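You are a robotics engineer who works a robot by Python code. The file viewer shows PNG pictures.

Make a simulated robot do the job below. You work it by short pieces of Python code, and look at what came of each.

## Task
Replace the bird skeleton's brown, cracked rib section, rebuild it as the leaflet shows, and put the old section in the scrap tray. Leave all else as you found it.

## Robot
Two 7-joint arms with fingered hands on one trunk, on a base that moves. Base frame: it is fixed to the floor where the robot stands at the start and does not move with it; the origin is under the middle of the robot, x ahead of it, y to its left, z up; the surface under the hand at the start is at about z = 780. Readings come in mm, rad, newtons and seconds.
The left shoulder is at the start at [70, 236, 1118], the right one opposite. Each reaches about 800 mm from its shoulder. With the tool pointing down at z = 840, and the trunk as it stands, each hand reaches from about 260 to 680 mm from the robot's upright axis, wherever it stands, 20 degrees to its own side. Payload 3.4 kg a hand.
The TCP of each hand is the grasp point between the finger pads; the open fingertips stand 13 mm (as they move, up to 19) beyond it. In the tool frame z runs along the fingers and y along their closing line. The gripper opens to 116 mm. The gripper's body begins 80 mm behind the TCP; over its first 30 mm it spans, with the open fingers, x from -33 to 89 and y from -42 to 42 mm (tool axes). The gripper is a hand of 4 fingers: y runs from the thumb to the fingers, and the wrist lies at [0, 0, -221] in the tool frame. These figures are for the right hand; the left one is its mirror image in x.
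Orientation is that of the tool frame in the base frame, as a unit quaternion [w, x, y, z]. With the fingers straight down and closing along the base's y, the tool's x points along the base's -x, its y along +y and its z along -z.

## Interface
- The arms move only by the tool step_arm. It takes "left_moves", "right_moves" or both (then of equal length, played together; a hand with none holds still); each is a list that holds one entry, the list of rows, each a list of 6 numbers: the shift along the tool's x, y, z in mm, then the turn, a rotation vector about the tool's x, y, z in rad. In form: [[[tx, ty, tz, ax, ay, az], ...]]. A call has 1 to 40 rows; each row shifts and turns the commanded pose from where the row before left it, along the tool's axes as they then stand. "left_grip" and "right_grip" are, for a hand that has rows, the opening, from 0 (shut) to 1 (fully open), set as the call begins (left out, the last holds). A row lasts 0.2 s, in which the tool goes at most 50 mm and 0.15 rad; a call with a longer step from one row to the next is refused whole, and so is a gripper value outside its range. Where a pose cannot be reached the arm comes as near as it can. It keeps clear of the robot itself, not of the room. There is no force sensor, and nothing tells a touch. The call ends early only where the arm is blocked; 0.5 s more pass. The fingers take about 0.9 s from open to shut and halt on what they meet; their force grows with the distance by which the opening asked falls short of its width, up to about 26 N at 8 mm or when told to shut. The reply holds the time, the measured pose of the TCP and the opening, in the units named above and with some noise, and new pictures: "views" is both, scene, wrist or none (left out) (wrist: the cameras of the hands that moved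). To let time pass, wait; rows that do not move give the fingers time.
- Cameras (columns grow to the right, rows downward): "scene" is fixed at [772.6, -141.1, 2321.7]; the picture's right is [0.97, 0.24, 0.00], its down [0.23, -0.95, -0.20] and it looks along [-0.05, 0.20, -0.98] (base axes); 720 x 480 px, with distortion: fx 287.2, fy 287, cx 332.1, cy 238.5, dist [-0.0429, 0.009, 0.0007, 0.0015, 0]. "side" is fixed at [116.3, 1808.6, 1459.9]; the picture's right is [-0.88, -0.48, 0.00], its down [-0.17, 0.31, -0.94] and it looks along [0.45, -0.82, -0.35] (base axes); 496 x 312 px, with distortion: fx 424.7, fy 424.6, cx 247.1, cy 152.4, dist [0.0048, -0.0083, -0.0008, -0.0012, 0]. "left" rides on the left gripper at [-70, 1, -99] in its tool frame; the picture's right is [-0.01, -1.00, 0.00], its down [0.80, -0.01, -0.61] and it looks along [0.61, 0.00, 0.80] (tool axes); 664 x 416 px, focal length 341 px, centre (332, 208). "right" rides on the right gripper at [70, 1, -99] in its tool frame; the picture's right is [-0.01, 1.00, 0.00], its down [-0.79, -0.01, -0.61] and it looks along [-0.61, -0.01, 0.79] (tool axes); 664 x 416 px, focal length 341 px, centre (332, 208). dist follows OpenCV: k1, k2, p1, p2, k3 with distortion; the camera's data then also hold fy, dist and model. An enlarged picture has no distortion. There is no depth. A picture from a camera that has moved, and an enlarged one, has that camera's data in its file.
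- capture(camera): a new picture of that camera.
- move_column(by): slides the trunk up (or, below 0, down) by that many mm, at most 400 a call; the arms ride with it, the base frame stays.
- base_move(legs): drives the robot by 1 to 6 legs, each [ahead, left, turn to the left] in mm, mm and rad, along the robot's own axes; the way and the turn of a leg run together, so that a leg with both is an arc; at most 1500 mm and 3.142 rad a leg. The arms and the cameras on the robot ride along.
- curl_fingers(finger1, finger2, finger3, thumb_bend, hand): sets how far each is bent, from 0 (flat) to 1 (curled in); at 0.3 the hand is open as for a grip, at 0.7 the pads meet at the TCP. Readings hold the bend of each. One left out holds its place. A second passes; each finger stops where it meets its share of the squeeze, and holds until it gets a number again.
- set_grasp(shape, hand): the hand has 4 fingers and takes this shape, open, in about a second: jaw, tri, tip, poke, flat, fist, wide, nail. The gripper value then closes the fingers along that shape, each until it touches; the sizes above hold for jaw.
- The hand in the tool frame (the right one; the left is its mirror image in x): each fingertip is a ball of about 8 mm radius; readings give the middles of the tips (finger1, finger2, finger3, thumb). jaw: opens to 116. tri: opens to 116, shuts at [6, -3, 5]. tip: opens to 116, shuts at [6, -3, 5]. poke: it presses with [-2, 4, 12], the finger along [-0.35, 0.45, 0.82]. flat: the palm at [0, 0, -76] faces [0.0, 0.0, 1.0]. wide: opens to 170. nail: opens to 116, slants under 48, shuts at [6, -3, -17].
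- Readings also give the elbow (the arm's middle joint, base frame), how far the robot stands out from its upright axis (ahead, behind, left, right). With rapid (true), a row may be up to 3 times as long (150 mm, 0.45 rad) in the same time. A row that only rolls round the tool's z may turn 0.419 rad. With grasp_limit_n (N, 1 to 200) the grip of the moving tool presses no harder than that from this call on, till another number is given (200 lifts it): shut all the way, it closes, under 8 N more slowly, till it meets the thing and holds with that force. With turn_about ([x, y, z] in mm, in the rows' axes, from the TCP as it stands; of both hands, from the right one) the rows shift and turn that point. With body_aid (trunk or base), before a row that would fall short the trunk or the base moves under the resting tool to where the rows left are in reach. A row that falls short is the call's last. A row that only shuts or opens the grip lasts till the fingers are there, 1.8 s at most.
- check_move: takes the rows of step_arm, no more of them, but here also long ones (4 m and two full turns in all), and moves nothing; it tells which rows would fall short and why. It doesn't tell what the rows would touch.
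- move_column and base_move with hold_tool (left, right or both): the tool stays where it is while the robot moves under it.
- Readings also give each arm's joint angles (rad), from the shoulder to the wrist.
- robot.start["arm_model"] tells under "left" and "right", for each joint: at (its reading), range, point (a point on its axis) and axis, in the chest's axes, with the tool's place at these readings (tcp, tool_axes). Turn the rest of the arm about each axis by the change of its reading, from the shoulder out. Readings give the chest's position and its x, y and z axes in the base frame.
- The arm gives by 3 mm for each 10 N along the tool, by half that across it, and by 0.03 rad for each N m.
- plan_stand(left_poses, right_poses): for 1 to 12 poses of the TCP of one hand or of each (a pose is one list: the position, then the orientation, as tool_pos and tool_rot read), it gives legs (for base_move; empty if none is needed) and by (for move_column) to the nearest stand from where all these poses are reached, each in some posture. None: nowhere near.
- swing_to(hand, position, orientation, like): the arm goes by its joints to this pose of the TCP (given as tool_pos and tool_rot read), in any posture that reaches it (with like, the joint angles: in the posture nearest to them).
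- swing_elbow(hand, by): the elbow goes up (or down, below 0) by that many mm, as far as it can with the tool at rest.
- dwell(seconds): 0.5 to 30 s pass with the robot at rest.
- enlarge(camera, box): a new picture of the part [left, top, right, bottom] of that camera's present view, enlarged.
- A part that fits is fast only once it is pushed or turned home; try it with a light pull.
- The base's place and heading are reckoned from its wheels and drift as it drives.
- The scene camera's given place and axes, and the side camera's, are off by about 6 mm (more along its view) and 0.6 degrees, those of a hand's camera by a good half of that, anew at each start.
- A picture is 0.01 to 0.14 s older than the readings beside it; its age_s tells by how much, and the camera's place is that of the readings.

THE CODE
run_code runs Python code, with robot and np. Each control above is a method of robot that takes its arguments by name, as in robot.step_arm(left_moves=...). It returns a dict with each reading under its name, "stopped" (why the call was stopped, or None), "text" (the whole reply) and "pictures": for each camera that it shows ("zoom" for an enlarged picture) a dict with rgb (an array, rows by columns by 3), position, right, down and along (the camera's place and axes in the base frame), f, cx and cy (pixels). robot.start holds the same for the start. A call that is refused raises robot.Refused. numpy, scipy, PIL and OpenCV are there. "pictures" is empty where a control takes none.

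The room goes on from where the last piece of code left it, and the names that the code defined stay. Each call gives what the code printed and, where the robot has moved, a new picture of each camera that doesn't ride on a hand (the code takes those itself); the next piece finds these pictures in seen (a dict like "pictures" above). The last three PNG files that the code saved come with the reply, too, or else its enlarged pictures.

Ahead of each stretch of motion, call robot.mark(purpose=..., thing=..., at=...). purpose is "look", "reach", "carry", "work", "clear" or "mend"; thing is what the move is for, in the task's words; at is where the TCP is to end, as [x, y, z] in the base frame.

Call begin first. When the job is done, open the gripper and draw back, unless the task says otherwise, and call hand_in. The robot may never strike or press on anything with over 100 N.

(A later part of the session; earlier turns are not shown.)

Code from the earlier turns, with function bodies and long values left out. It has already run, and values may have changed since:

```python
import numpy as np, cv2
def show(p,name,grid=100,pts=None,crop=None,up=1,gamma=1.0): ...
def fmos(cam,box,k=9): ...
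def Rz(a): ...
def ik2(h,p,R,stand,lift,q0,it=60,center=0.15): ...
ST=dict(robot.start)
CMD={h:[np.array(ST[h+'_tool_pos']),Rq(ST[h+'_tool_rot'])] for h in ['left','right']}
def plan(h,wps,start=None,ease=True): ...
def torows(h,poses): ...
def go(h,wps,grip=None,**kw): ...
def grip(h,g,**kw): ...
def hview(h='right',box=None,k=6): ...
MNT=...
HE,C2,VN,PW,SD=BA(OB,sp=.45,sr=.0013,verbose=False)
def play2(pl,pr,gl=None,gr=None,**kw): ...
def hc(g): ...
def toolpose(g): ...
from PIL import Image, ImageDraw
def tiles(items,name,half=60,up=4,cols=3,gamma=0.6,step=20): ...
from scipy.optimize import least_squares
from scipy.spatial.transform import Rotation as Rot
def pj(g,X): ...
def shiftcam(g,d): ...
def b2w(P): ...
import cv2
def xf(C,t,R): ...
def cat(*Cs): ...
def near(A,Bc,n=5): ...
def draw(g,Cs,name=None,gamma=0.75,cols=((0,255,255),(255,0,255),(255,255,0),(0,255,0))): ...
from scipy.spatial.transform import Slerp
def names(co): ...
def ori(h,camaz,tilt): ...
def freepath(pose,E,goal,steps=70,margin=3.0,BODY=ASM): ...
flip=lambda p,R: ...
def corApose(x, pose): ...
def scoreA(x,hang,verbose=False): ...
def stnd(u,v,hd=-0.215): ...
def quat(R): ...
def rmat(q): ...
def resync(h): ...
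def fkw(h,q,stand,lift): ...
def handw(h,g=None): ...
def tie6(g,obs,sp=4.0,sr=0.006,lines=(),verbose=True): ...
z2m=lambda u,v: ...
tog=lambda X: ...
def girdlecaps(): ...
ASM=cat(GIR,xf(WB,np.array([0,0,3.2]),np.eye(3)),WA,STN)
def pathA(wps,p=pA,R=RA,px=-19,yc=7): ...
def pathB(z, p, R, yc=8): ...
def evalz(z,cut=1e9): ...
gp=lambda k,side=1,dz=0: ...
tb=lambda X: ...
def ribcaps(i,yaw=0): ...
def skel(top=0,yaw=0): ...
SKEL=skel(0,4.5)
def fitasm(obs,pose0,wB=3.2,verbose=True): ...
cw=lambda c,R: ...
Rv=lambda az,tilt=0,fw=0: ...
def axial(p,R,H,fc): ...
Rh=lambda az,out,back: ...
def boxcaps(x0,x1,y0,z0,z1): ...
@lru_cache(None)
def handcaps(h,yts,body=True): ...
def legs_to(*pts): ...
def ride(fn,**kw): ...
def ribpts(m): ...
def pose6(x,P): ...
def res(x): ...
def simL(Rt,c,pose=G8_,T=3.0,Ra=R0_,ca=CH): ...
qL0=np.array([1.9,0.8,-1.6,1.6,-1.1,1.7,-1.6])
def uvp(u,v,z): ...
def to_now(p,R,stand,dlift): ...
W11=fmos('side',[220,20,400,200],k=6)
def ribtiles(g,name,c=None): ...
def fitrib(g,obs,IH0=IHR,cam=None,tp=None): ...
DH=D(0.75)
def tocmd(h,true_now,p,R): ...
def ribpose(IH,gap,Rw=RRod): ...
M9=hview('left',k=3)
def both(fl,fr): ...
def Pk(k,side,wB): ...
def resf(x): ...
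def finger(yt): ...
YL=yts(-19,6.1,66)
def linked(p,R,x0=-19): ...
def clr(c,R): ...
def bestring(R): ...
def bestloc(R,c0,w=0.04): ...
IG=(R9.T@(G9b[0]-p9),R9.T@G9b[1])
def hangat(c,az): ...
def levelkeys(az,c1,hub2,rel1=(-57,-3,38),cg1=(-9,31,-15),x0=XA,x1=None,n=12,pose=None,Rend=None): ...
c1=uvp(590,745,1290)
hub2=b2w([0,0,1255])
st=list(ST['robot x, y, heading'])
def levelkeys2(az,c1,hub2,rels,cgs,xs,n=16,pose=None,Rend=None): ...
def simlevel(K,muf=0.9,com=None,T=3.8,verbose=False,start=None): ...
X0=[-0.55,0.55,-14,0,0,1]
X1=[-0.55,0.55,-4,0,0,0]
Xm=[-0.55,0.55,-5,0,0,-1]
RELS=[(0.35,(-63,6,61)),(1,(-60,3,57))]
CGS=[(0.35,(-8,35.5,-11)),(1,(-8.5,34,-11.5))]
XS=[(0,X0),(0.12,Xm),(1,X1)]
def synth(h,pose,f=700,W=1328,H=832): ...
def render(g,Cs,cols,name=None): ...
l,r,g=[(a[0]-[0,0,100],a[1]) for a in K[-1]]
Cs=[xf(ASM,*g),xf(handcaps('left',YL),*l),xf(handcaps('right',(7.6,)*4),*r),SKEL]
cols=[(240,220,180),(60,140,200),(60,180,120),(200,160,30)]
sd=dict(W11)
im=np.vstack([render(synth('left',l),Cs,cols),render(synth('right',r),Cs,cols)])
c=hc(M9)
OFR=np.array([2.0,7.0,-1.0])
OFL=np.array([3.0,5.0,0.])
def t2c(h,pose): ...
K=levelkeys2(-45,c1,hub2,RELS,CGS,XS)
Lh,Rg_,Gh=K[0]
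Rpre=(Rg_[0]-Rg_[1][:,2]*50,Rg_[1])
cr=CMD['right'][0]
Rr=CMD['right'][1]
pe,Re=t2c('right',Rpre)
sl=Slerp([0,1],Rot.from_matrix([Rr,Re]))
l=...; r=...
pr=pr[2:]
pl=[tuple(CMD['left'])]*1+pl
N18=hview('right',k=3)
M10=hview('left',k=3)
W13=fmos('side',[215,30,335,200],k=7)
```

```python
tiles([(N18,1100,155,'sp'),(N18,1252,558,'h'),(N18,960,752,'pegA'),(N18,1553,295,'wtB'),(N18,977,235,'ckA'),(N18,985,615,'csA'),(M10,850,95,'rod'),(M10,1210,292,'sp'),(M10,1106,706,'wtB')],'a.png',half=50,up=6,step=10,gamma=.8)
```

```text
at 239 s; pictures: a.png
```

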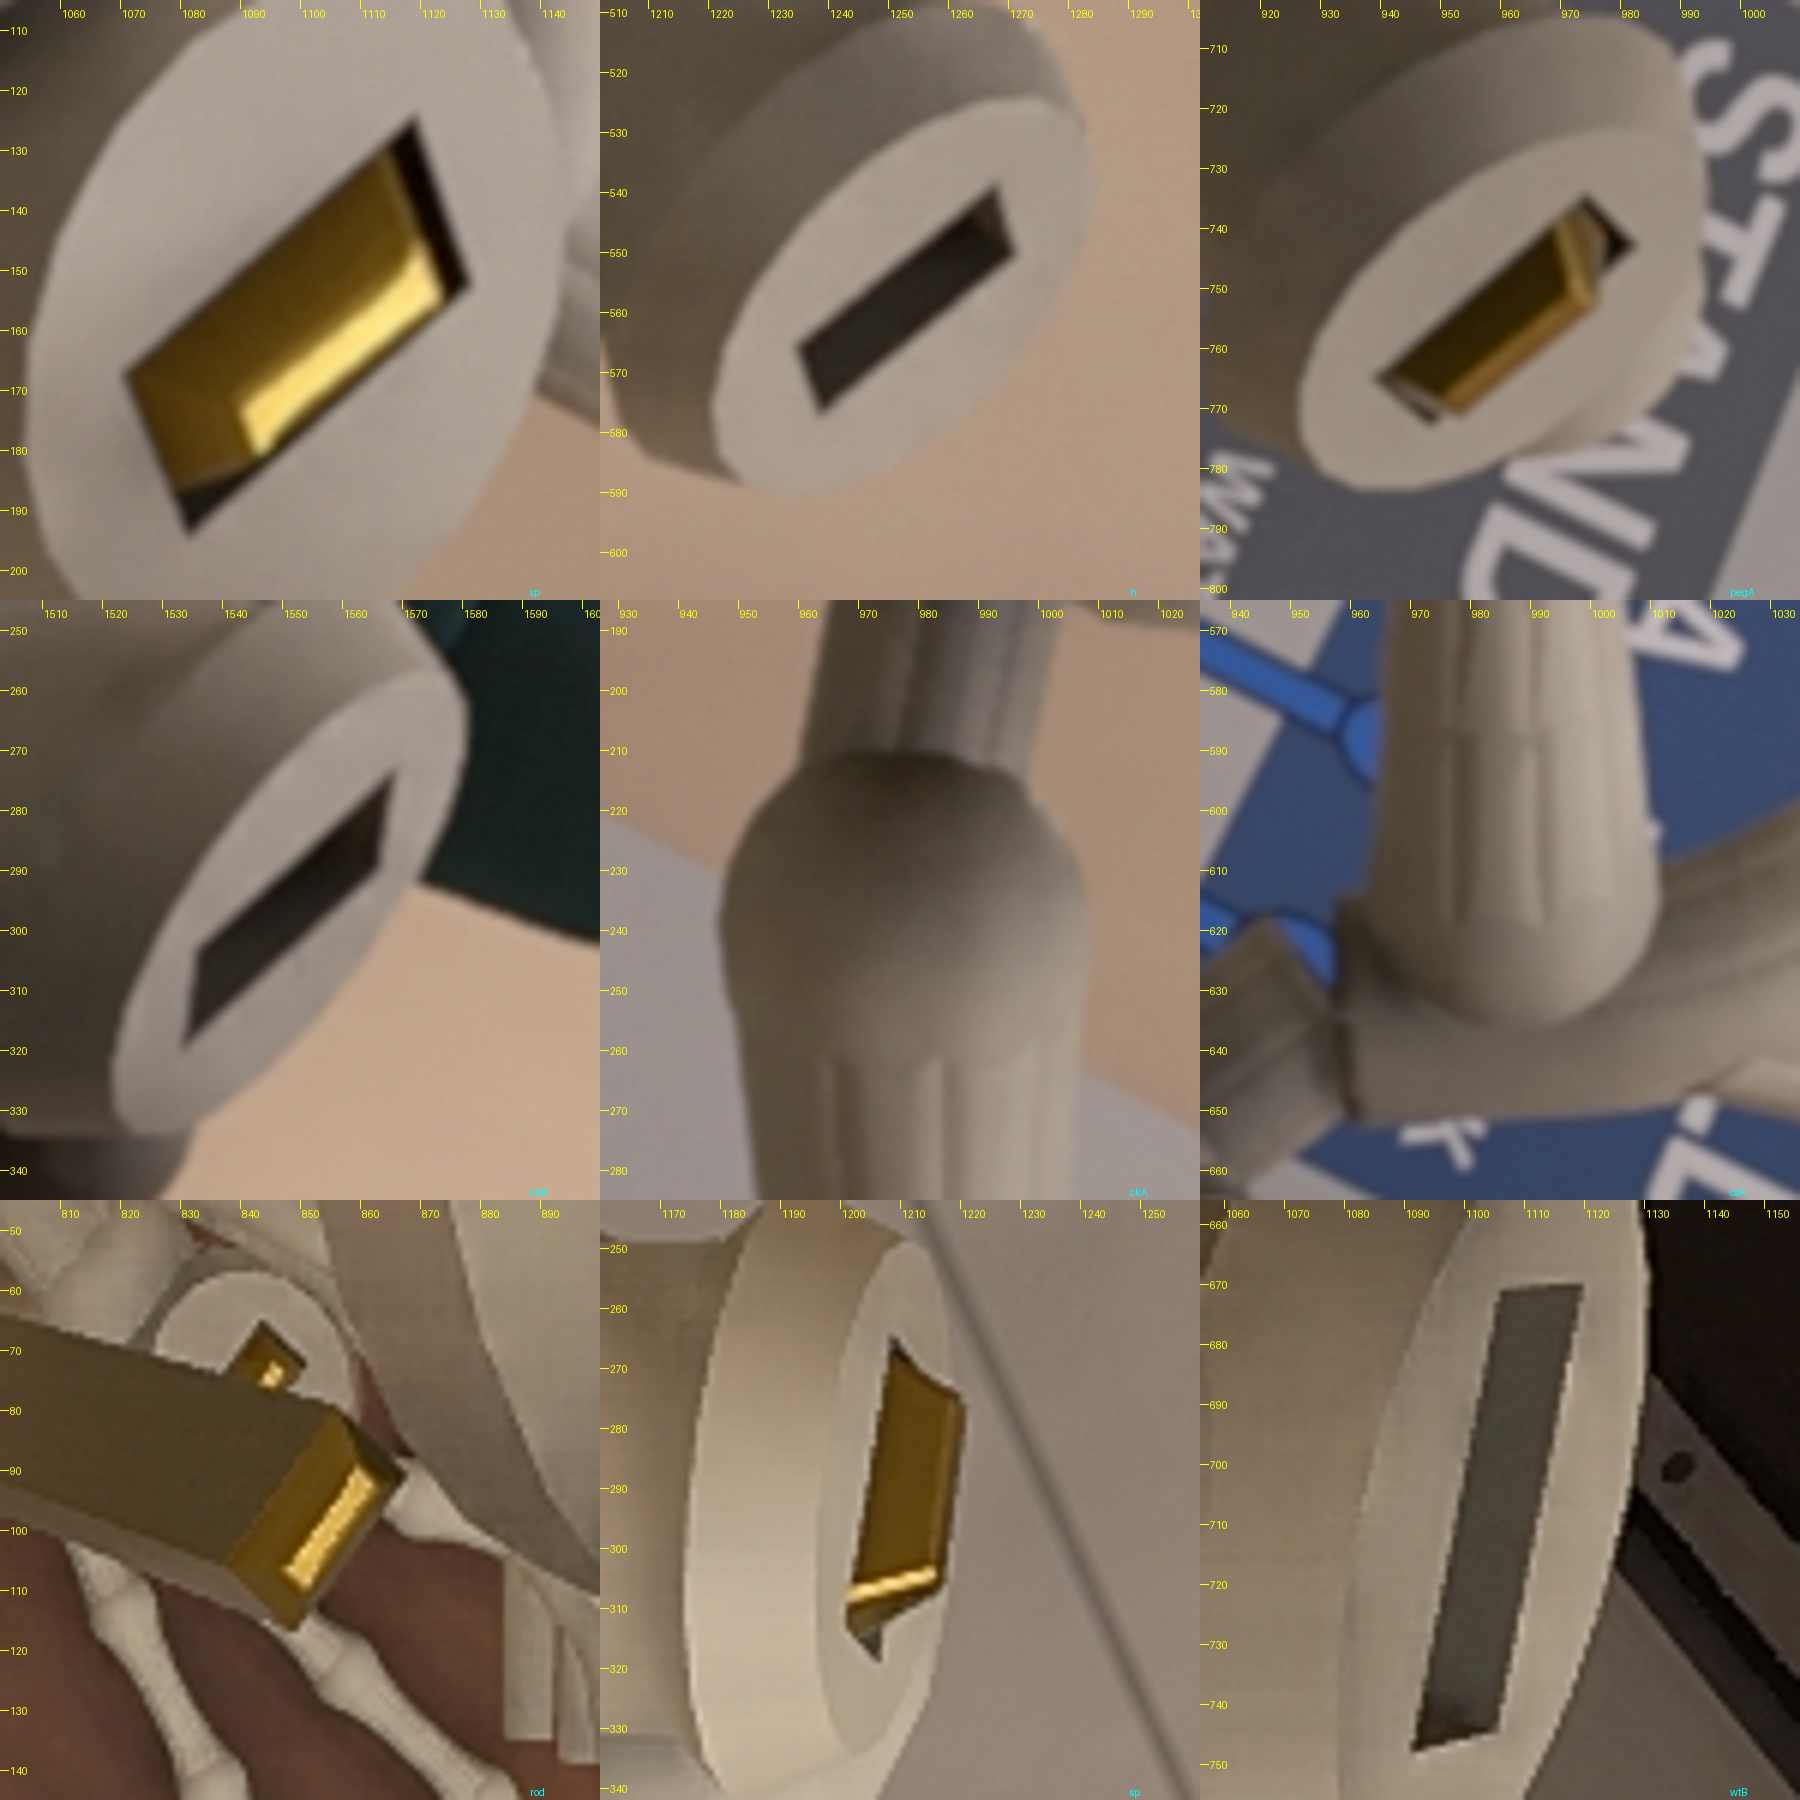

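```python
def jointfit(gL,gR,obL,obR,pose0,camL=None,wB=3.4,extra=None,verbose=True,prior=(6,0.01)):
    """girdle pose in the left camera's frame of reference; the right camera may shift"""
    cL=camL or hc(gL); cR=hc(gR); SOFT=('HD','UE','RE','RW','UW','HJ','HT','TIP','KC','KL','st','sk')
    def res(x):
        t=pose0[0]+x[:3]; R=Rot.from_rotvec(x[3:6]).as_matrix()@pose0[1]; r=[]; cr_=shiftcam(cR,x[6:12])
        for cam,ob in ((cL,obL),(cr_,obR)):
            for k,side,uv in ob:
                X=t+R@(Pk(k,side,x[12]) if isinstance(k,str) else np.array(k,float)); sg=(2.5 if (isinstance(k,str) and k in SOFT) else 0.4)*cam['f']/np.linalg.norm(X-cam['position'])
                r+=list((pj(cam,X)-uv)/sg)
        if extra: r+=list(extra(cL,cr_,t,R))
        return np.r_[r,x[6:9]/prior[0],x[9:12]/prior[1],(x[12]-wB)/3]
    s=least_squares(res,np.r_[np.zeros(12),wB],x_scale='jac',loss='soft_l1'); x=s.x
    t=pose0[0]+x[:3]; R=Rot.from_rotvec(x[3:6]).as_matrix()@pose0[1]
    p,Q=toolpose(gR); Qd=Rot.from_rotvec(x[9:12]).as_matrix(); tr=(cR['position']+x[6:9]+Qd@(p-cR['position']),Qd@Q)
    if verbose: print('girdle',t.round(1),'up',R[2].round(3),'wB',x[12].round(1),'right cam shift',x[6:9].round(1),np.degrees(x[9:12]).round(2),'\nres',s.fun.round(1))
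    return (t,R),tr,shiftcam(cR,x[6:12])
cam10,tn10=tie6(M10,[('rod',855,99)],sp=6,sr=0.012)
obR=[('sp',1,(1107,165)),('stop',1,(1100,159.5)),('h',1,(1253,558)),('wt',-1,(961,754)),('peg',-1,(963,760.5)),('wt',1,(1551,296.5)),('ck',-1,(977.5,238)),('cs',-1,(987,613))]
obL=[('sp',1,(1218,291)),('stop',1,(1207.5,293)),('wt',1,(1105.5,708)),('ck',-1,(1103,190)),('st',1,(378,132)),('HD',1,(160,595)),('RW',1,(850,742))]
G10,tr18,cam18=jointfit(M10,N18,obL,obR,(tn10[0]+tn10[1]@IG[0],tn10[1]@IG[1]),camL=cam10)
print('right true-cmd',tr18[0]-CMD['right'][0],np.degrees(Rot.from_matrix(tr18[1]@CMD['right'][1].T).as_rotvec()))
print('left true-cmd',tn10[0]-CMD['left'][0],np.degrees(Rot.from_matrix(tn10[1]@CMD['left'][1].T).as_rotvec()))
q,Q=corApose(X0,G10); print('target in tool frame',tr18[1].T@(q-tr18[0]),np.degrees(Rot.from_matrix(tr18[1].T@Q).as_rotvec()))
HLn=xf(handcaps('left',YL),*tn10)
draw(cam18,[xf(ASM,*G10),xf(handcaps('left',YL,False),*tn10)],'a.png')
for d,y in ((30,30),(15,20),(0,20),(0,7.6)): print(d,y,near(xf(handcaps('right',(y,)*4),q-Q[:,2]*d,Q),cat(xf(ASM,*G10),HLn),4))
```

```text
tie [ 1.6  7.4 -0.1] [ 0.03 -0.01 -0.09] res [-0.1  0.1  0.3  1.2 -0.   0.2 -0.  -0.1] tool [ 716.1  618.5 1280.3] tool-cmd [ 3.3  5.8 -0.4]
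girdle [ 747.7  571.9 1285. ] up [0.57 0.41 0.71] wB 3.1 right cam shift [-1.   7.2 -1. ] [0.14 0.05 0.1 ] 
res [-0.1  0.7 -0.5 -0.5 -0.1 -0.1  1.  -0.2  0.1  0.1 -0.1  1.6 -0.4  0.4  0.  -0.8 -0.2  0.2  0.2 -0.7 -0.6  0.2  0.2 -0.5  0.1  0.2  0.4  0.9 -0.2  0.5 -0.2
  1.2 -0.2  0.2  0.1  0.2 -0.1]
right true-cmd [ 0.85  5.52 -0.89] [ 0.38  0.01 -0.16]
left true-cmd [ 3.33  5.76 -0.39] [-0.07  0.02 -0.18]
target in tool frame [ 1.82 -0.26 52.53] [-0.25  0.55 -0.05]
30 30 [('tip-x-y', 'radA', 11.7), ('tip+x+y', 'shub', 13.8), ('tip-x-y', 'ulnaA', 14.1), ('tip-x-y', 'handA', 14.1)]
15 20 [('tip-x+y', 'armA', 5.3), ('tip+x+y', 'corA', 8.1), ('tip-x+y', 'corA', 8.1), ('tip+x+y', 'corB', 9.0)]
0 20 [('tip-x+y', 'armA', 3.6), ('tip+x+y', 'corB', 4.5), ('tip-x+y', 'hub', 5.1), ('mid-x-y', 'radA', 5.5)]
0 7.6 [('tip+x+y', 'corA', 5.0), ('tip-x+y', 'corA', 5.0), ('tip-x+y', 'armA', 5.2), ('mid-x+y', 'armA', 5.8)]
at 239 s; pictures: a.png
```

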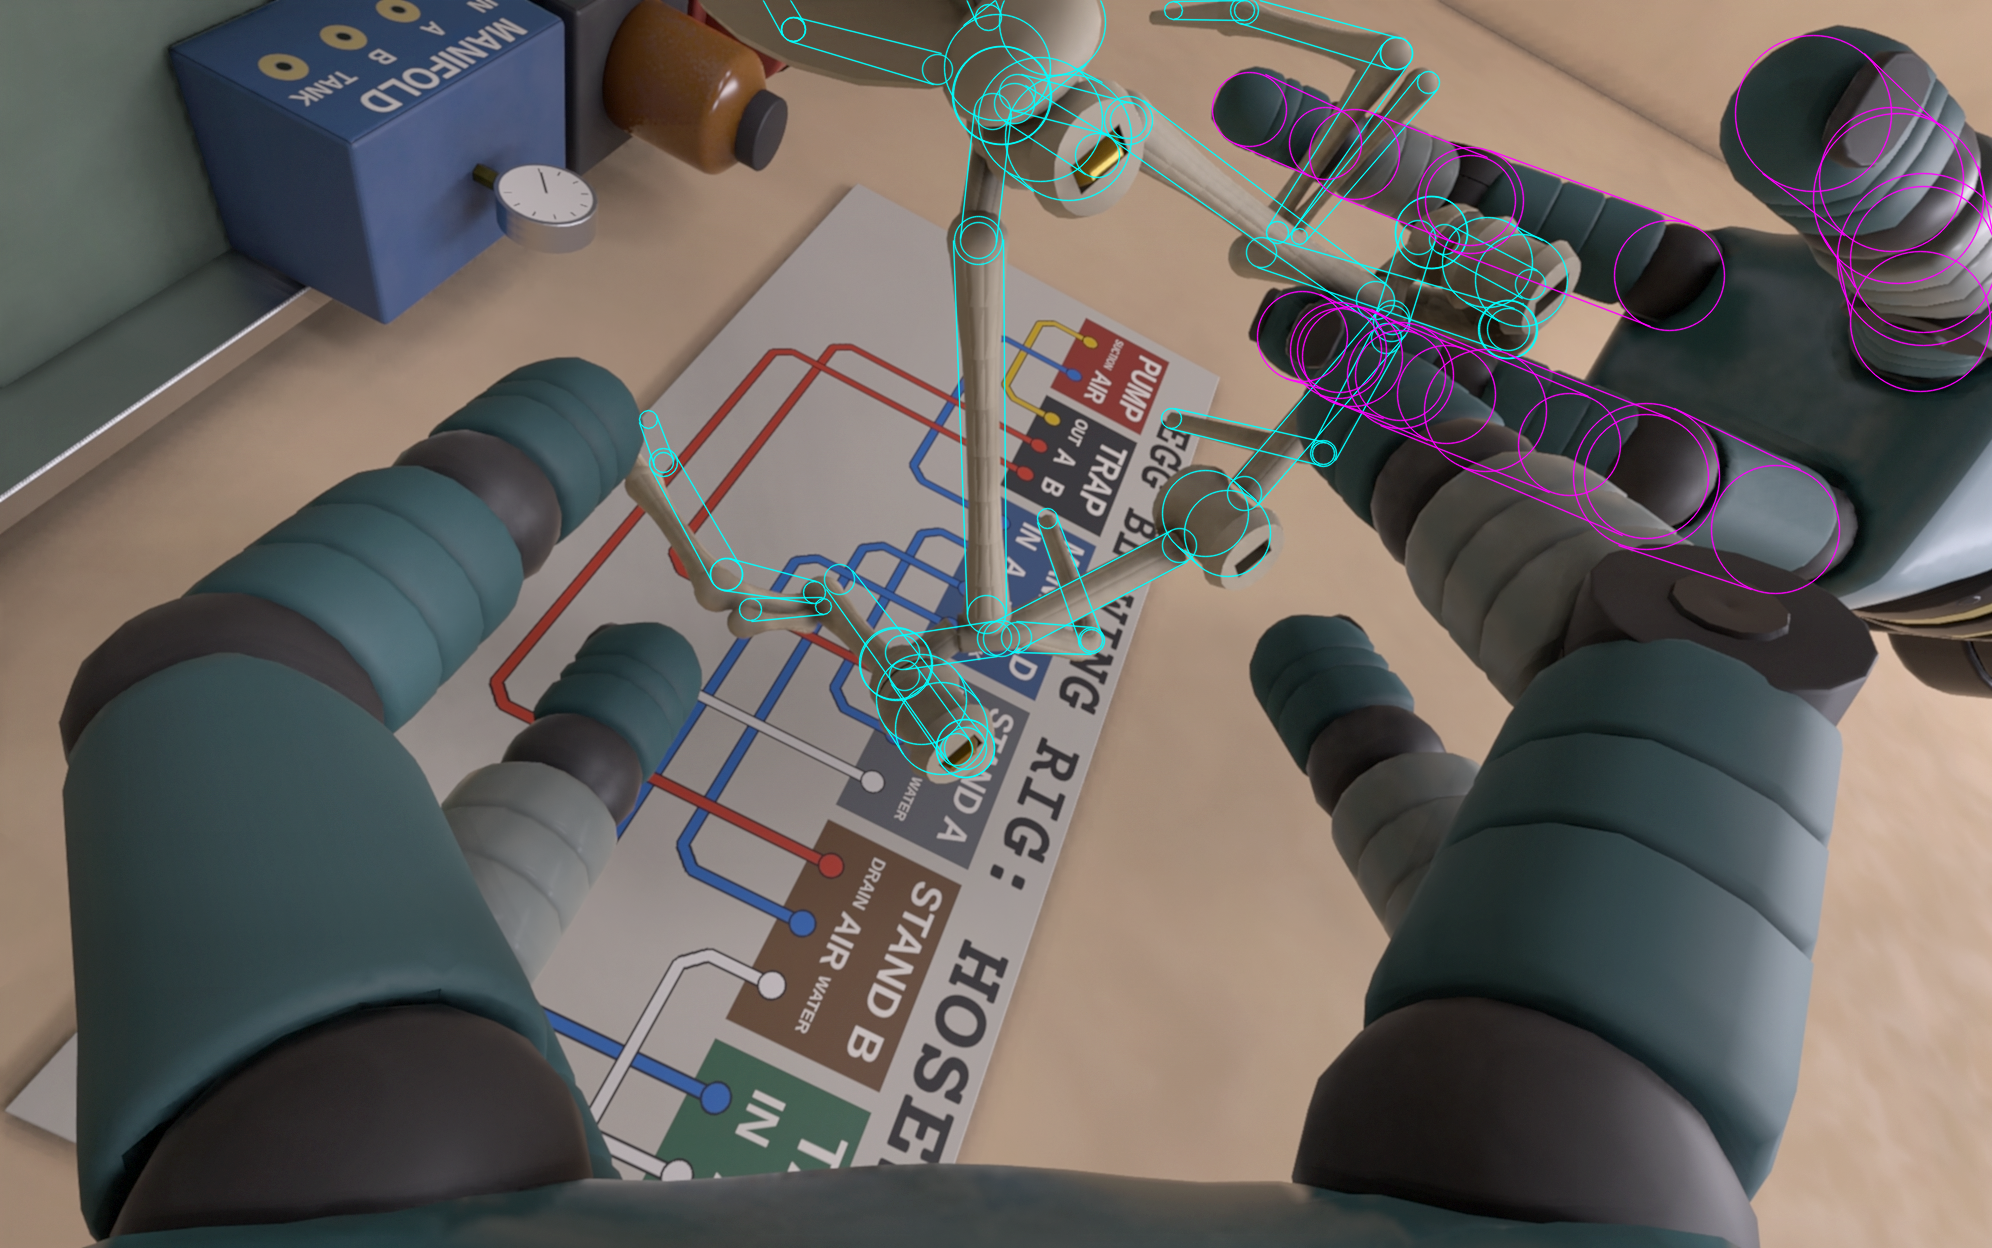

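```python
dp=tr18[1].T@(q-tr18[0]); dR=tr18[1].T@Q
c,R=CMD['right']; tg=(c+R@dp,R@dR)
robot.mark(purpose='reach',thing='shoulder piece (collar bar)',at=[float(x) for x in tg[0]])
go('right',[(c+R@[dp[0],dp[1],18],tg[1],5),(tg[0],tg[1],8)],grip=0.17,grasp_limit_n=10)
print(ST['right_fingertips'])
N19=hview('right',k=3); show(N19,'a.png',100,gamma=.8)
```

```text
right t 240.8 pos [ 737.6  560.4 1228.9] off [ 1.71 -1.73 -1.82] rot(mrad) [ 6.68 -2.84 -5.62] gap 17.9 q [1.23, 0.864, -1.319, 1.948, 1.986, -0.372, -1.075]
[[19.3, 18.4, 4.4], [-18.7, 17.9, 4.8], [-18.8, -18.0, 5.1], [19.0, -18.6, 4.8]]
at 241 s; pictures: scene, side, a.png
```

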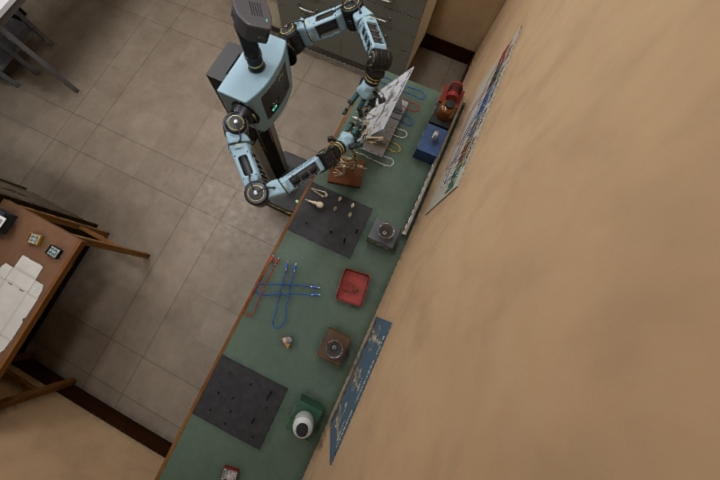

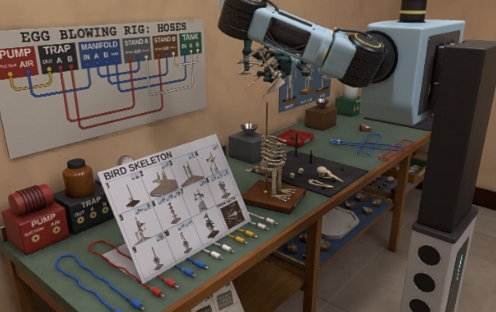

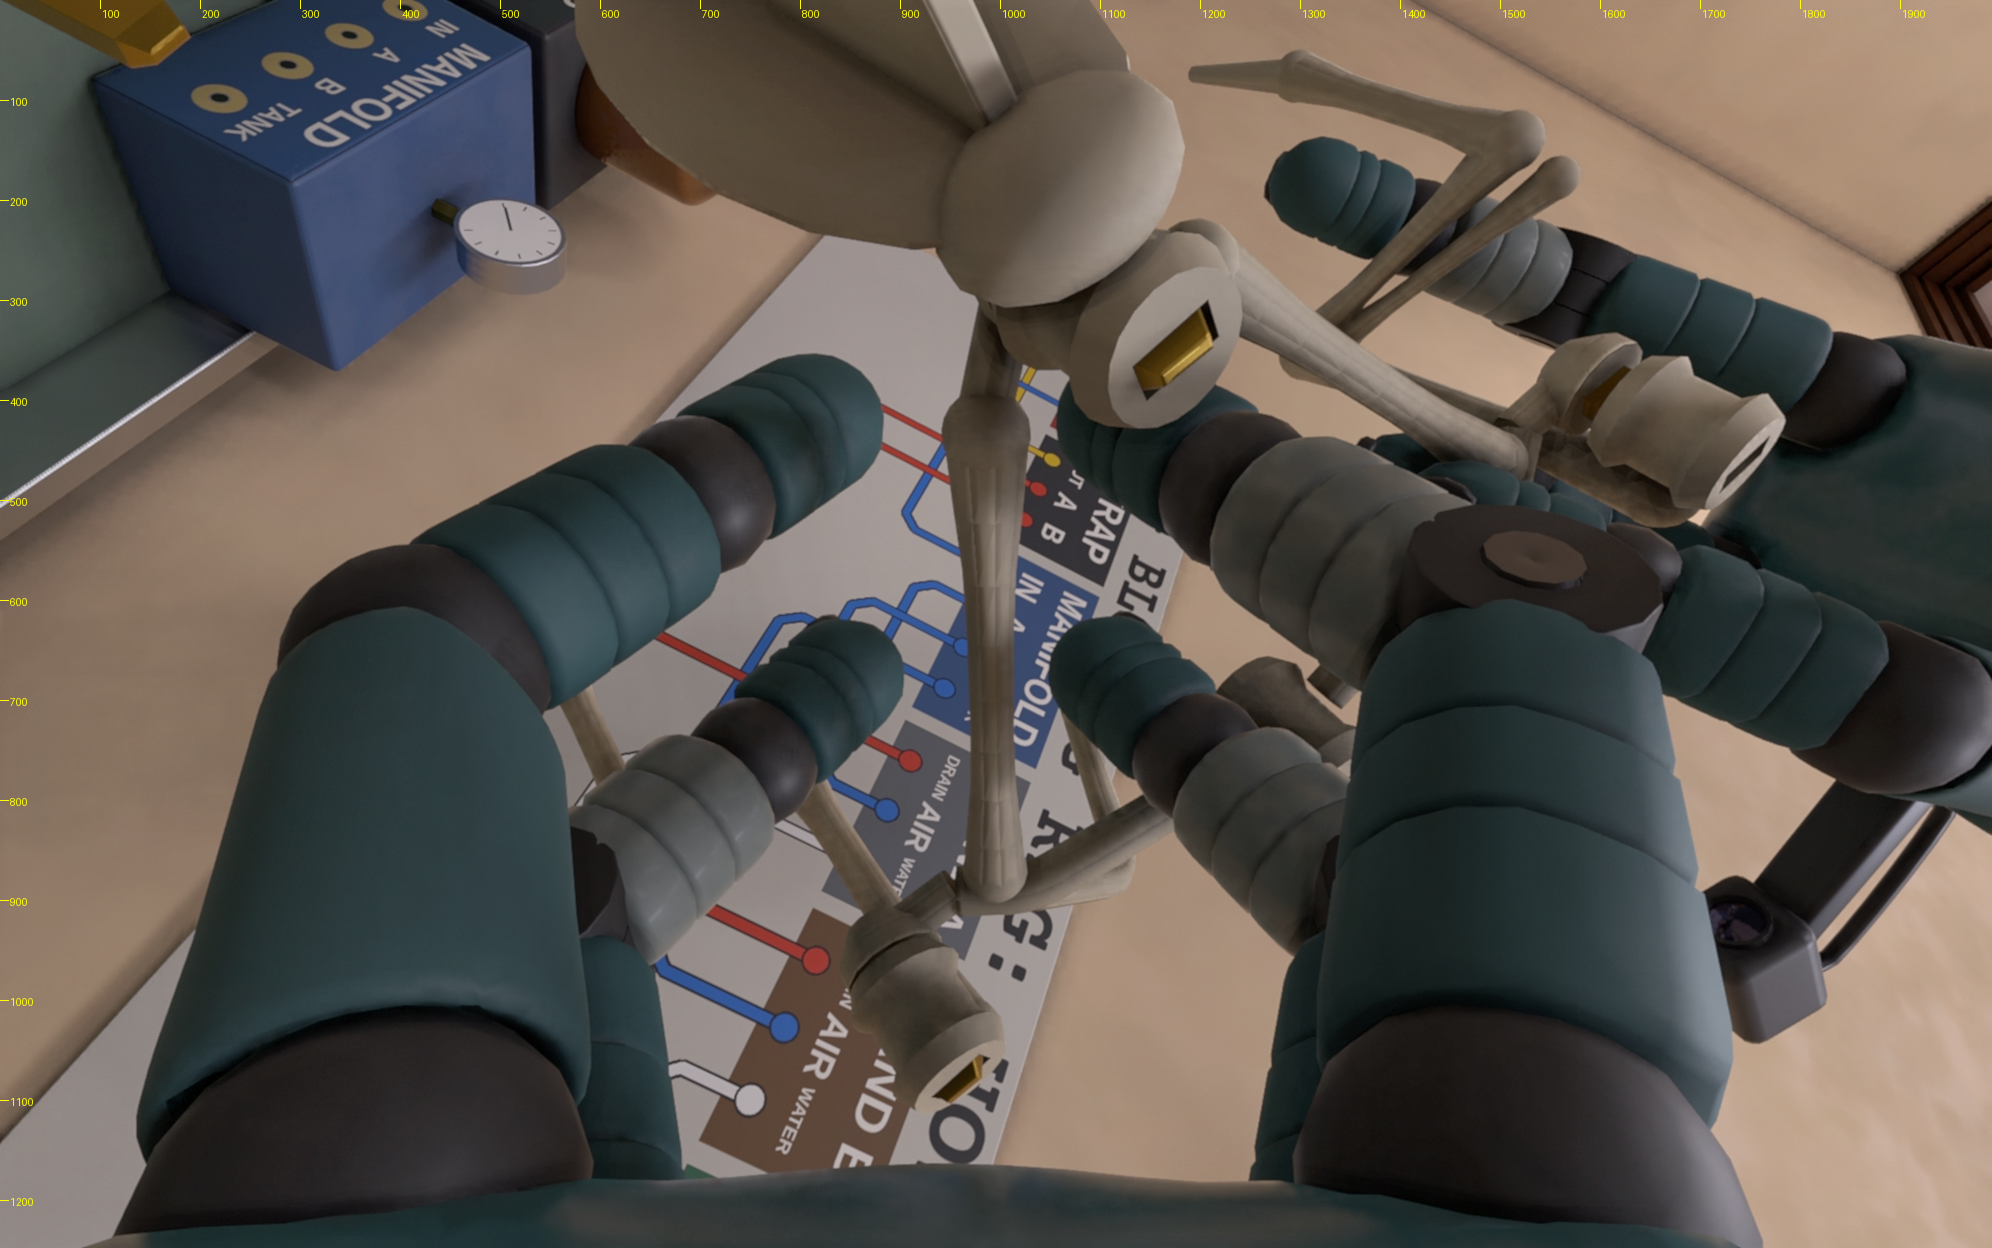

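```python
grip('right',0.0,grasp_limit_n=10); print(ST['right_fingertips'],ST['right_bend'])
N20=hview('right',k=3); M11=hview('left',k=3)
Image.fromarray(np.vstack([np.array(show(N20,None,100,gamma=.8)),np.array(show(M11,None,100,gamma=.8))])).resize((1500,1880)).save('a.png')
tiles([(N20,1177,350,'sp'),(N20,958,1080,'pegA'),(N20,1742,462,'wtB'),(N20,986,432,'ckA'),(N20,996,870,'csA'),(N20,165,42,'rod'),(M11,850,95,'rod'),(M11,1210,292,'sp'),(M11,1106,706,'wtB')],'b.png',half=60,up=5,step=10,gamma=.8)
```

```text
right t 242.0 pos [ 737.3  560.3 1228.4] off [ 1.41 -1.83 -2.32] rot(mrad) [ 4.58 -1.1  -7.69] gap 0.2 q [1.23, 0.864, -1.321, 1.95, 1.984, -0.372, -1.075]
[[19.2, 7.5, 5.2], [-18.0, 5.1, 5.4], [-19.4, -6.5, 4.6], [18.9, -4.7, 4.2]] [0.7, 0.71, 0.7, 0.7]
at 242 s; pictures: scene, side, a.png, b.png
```

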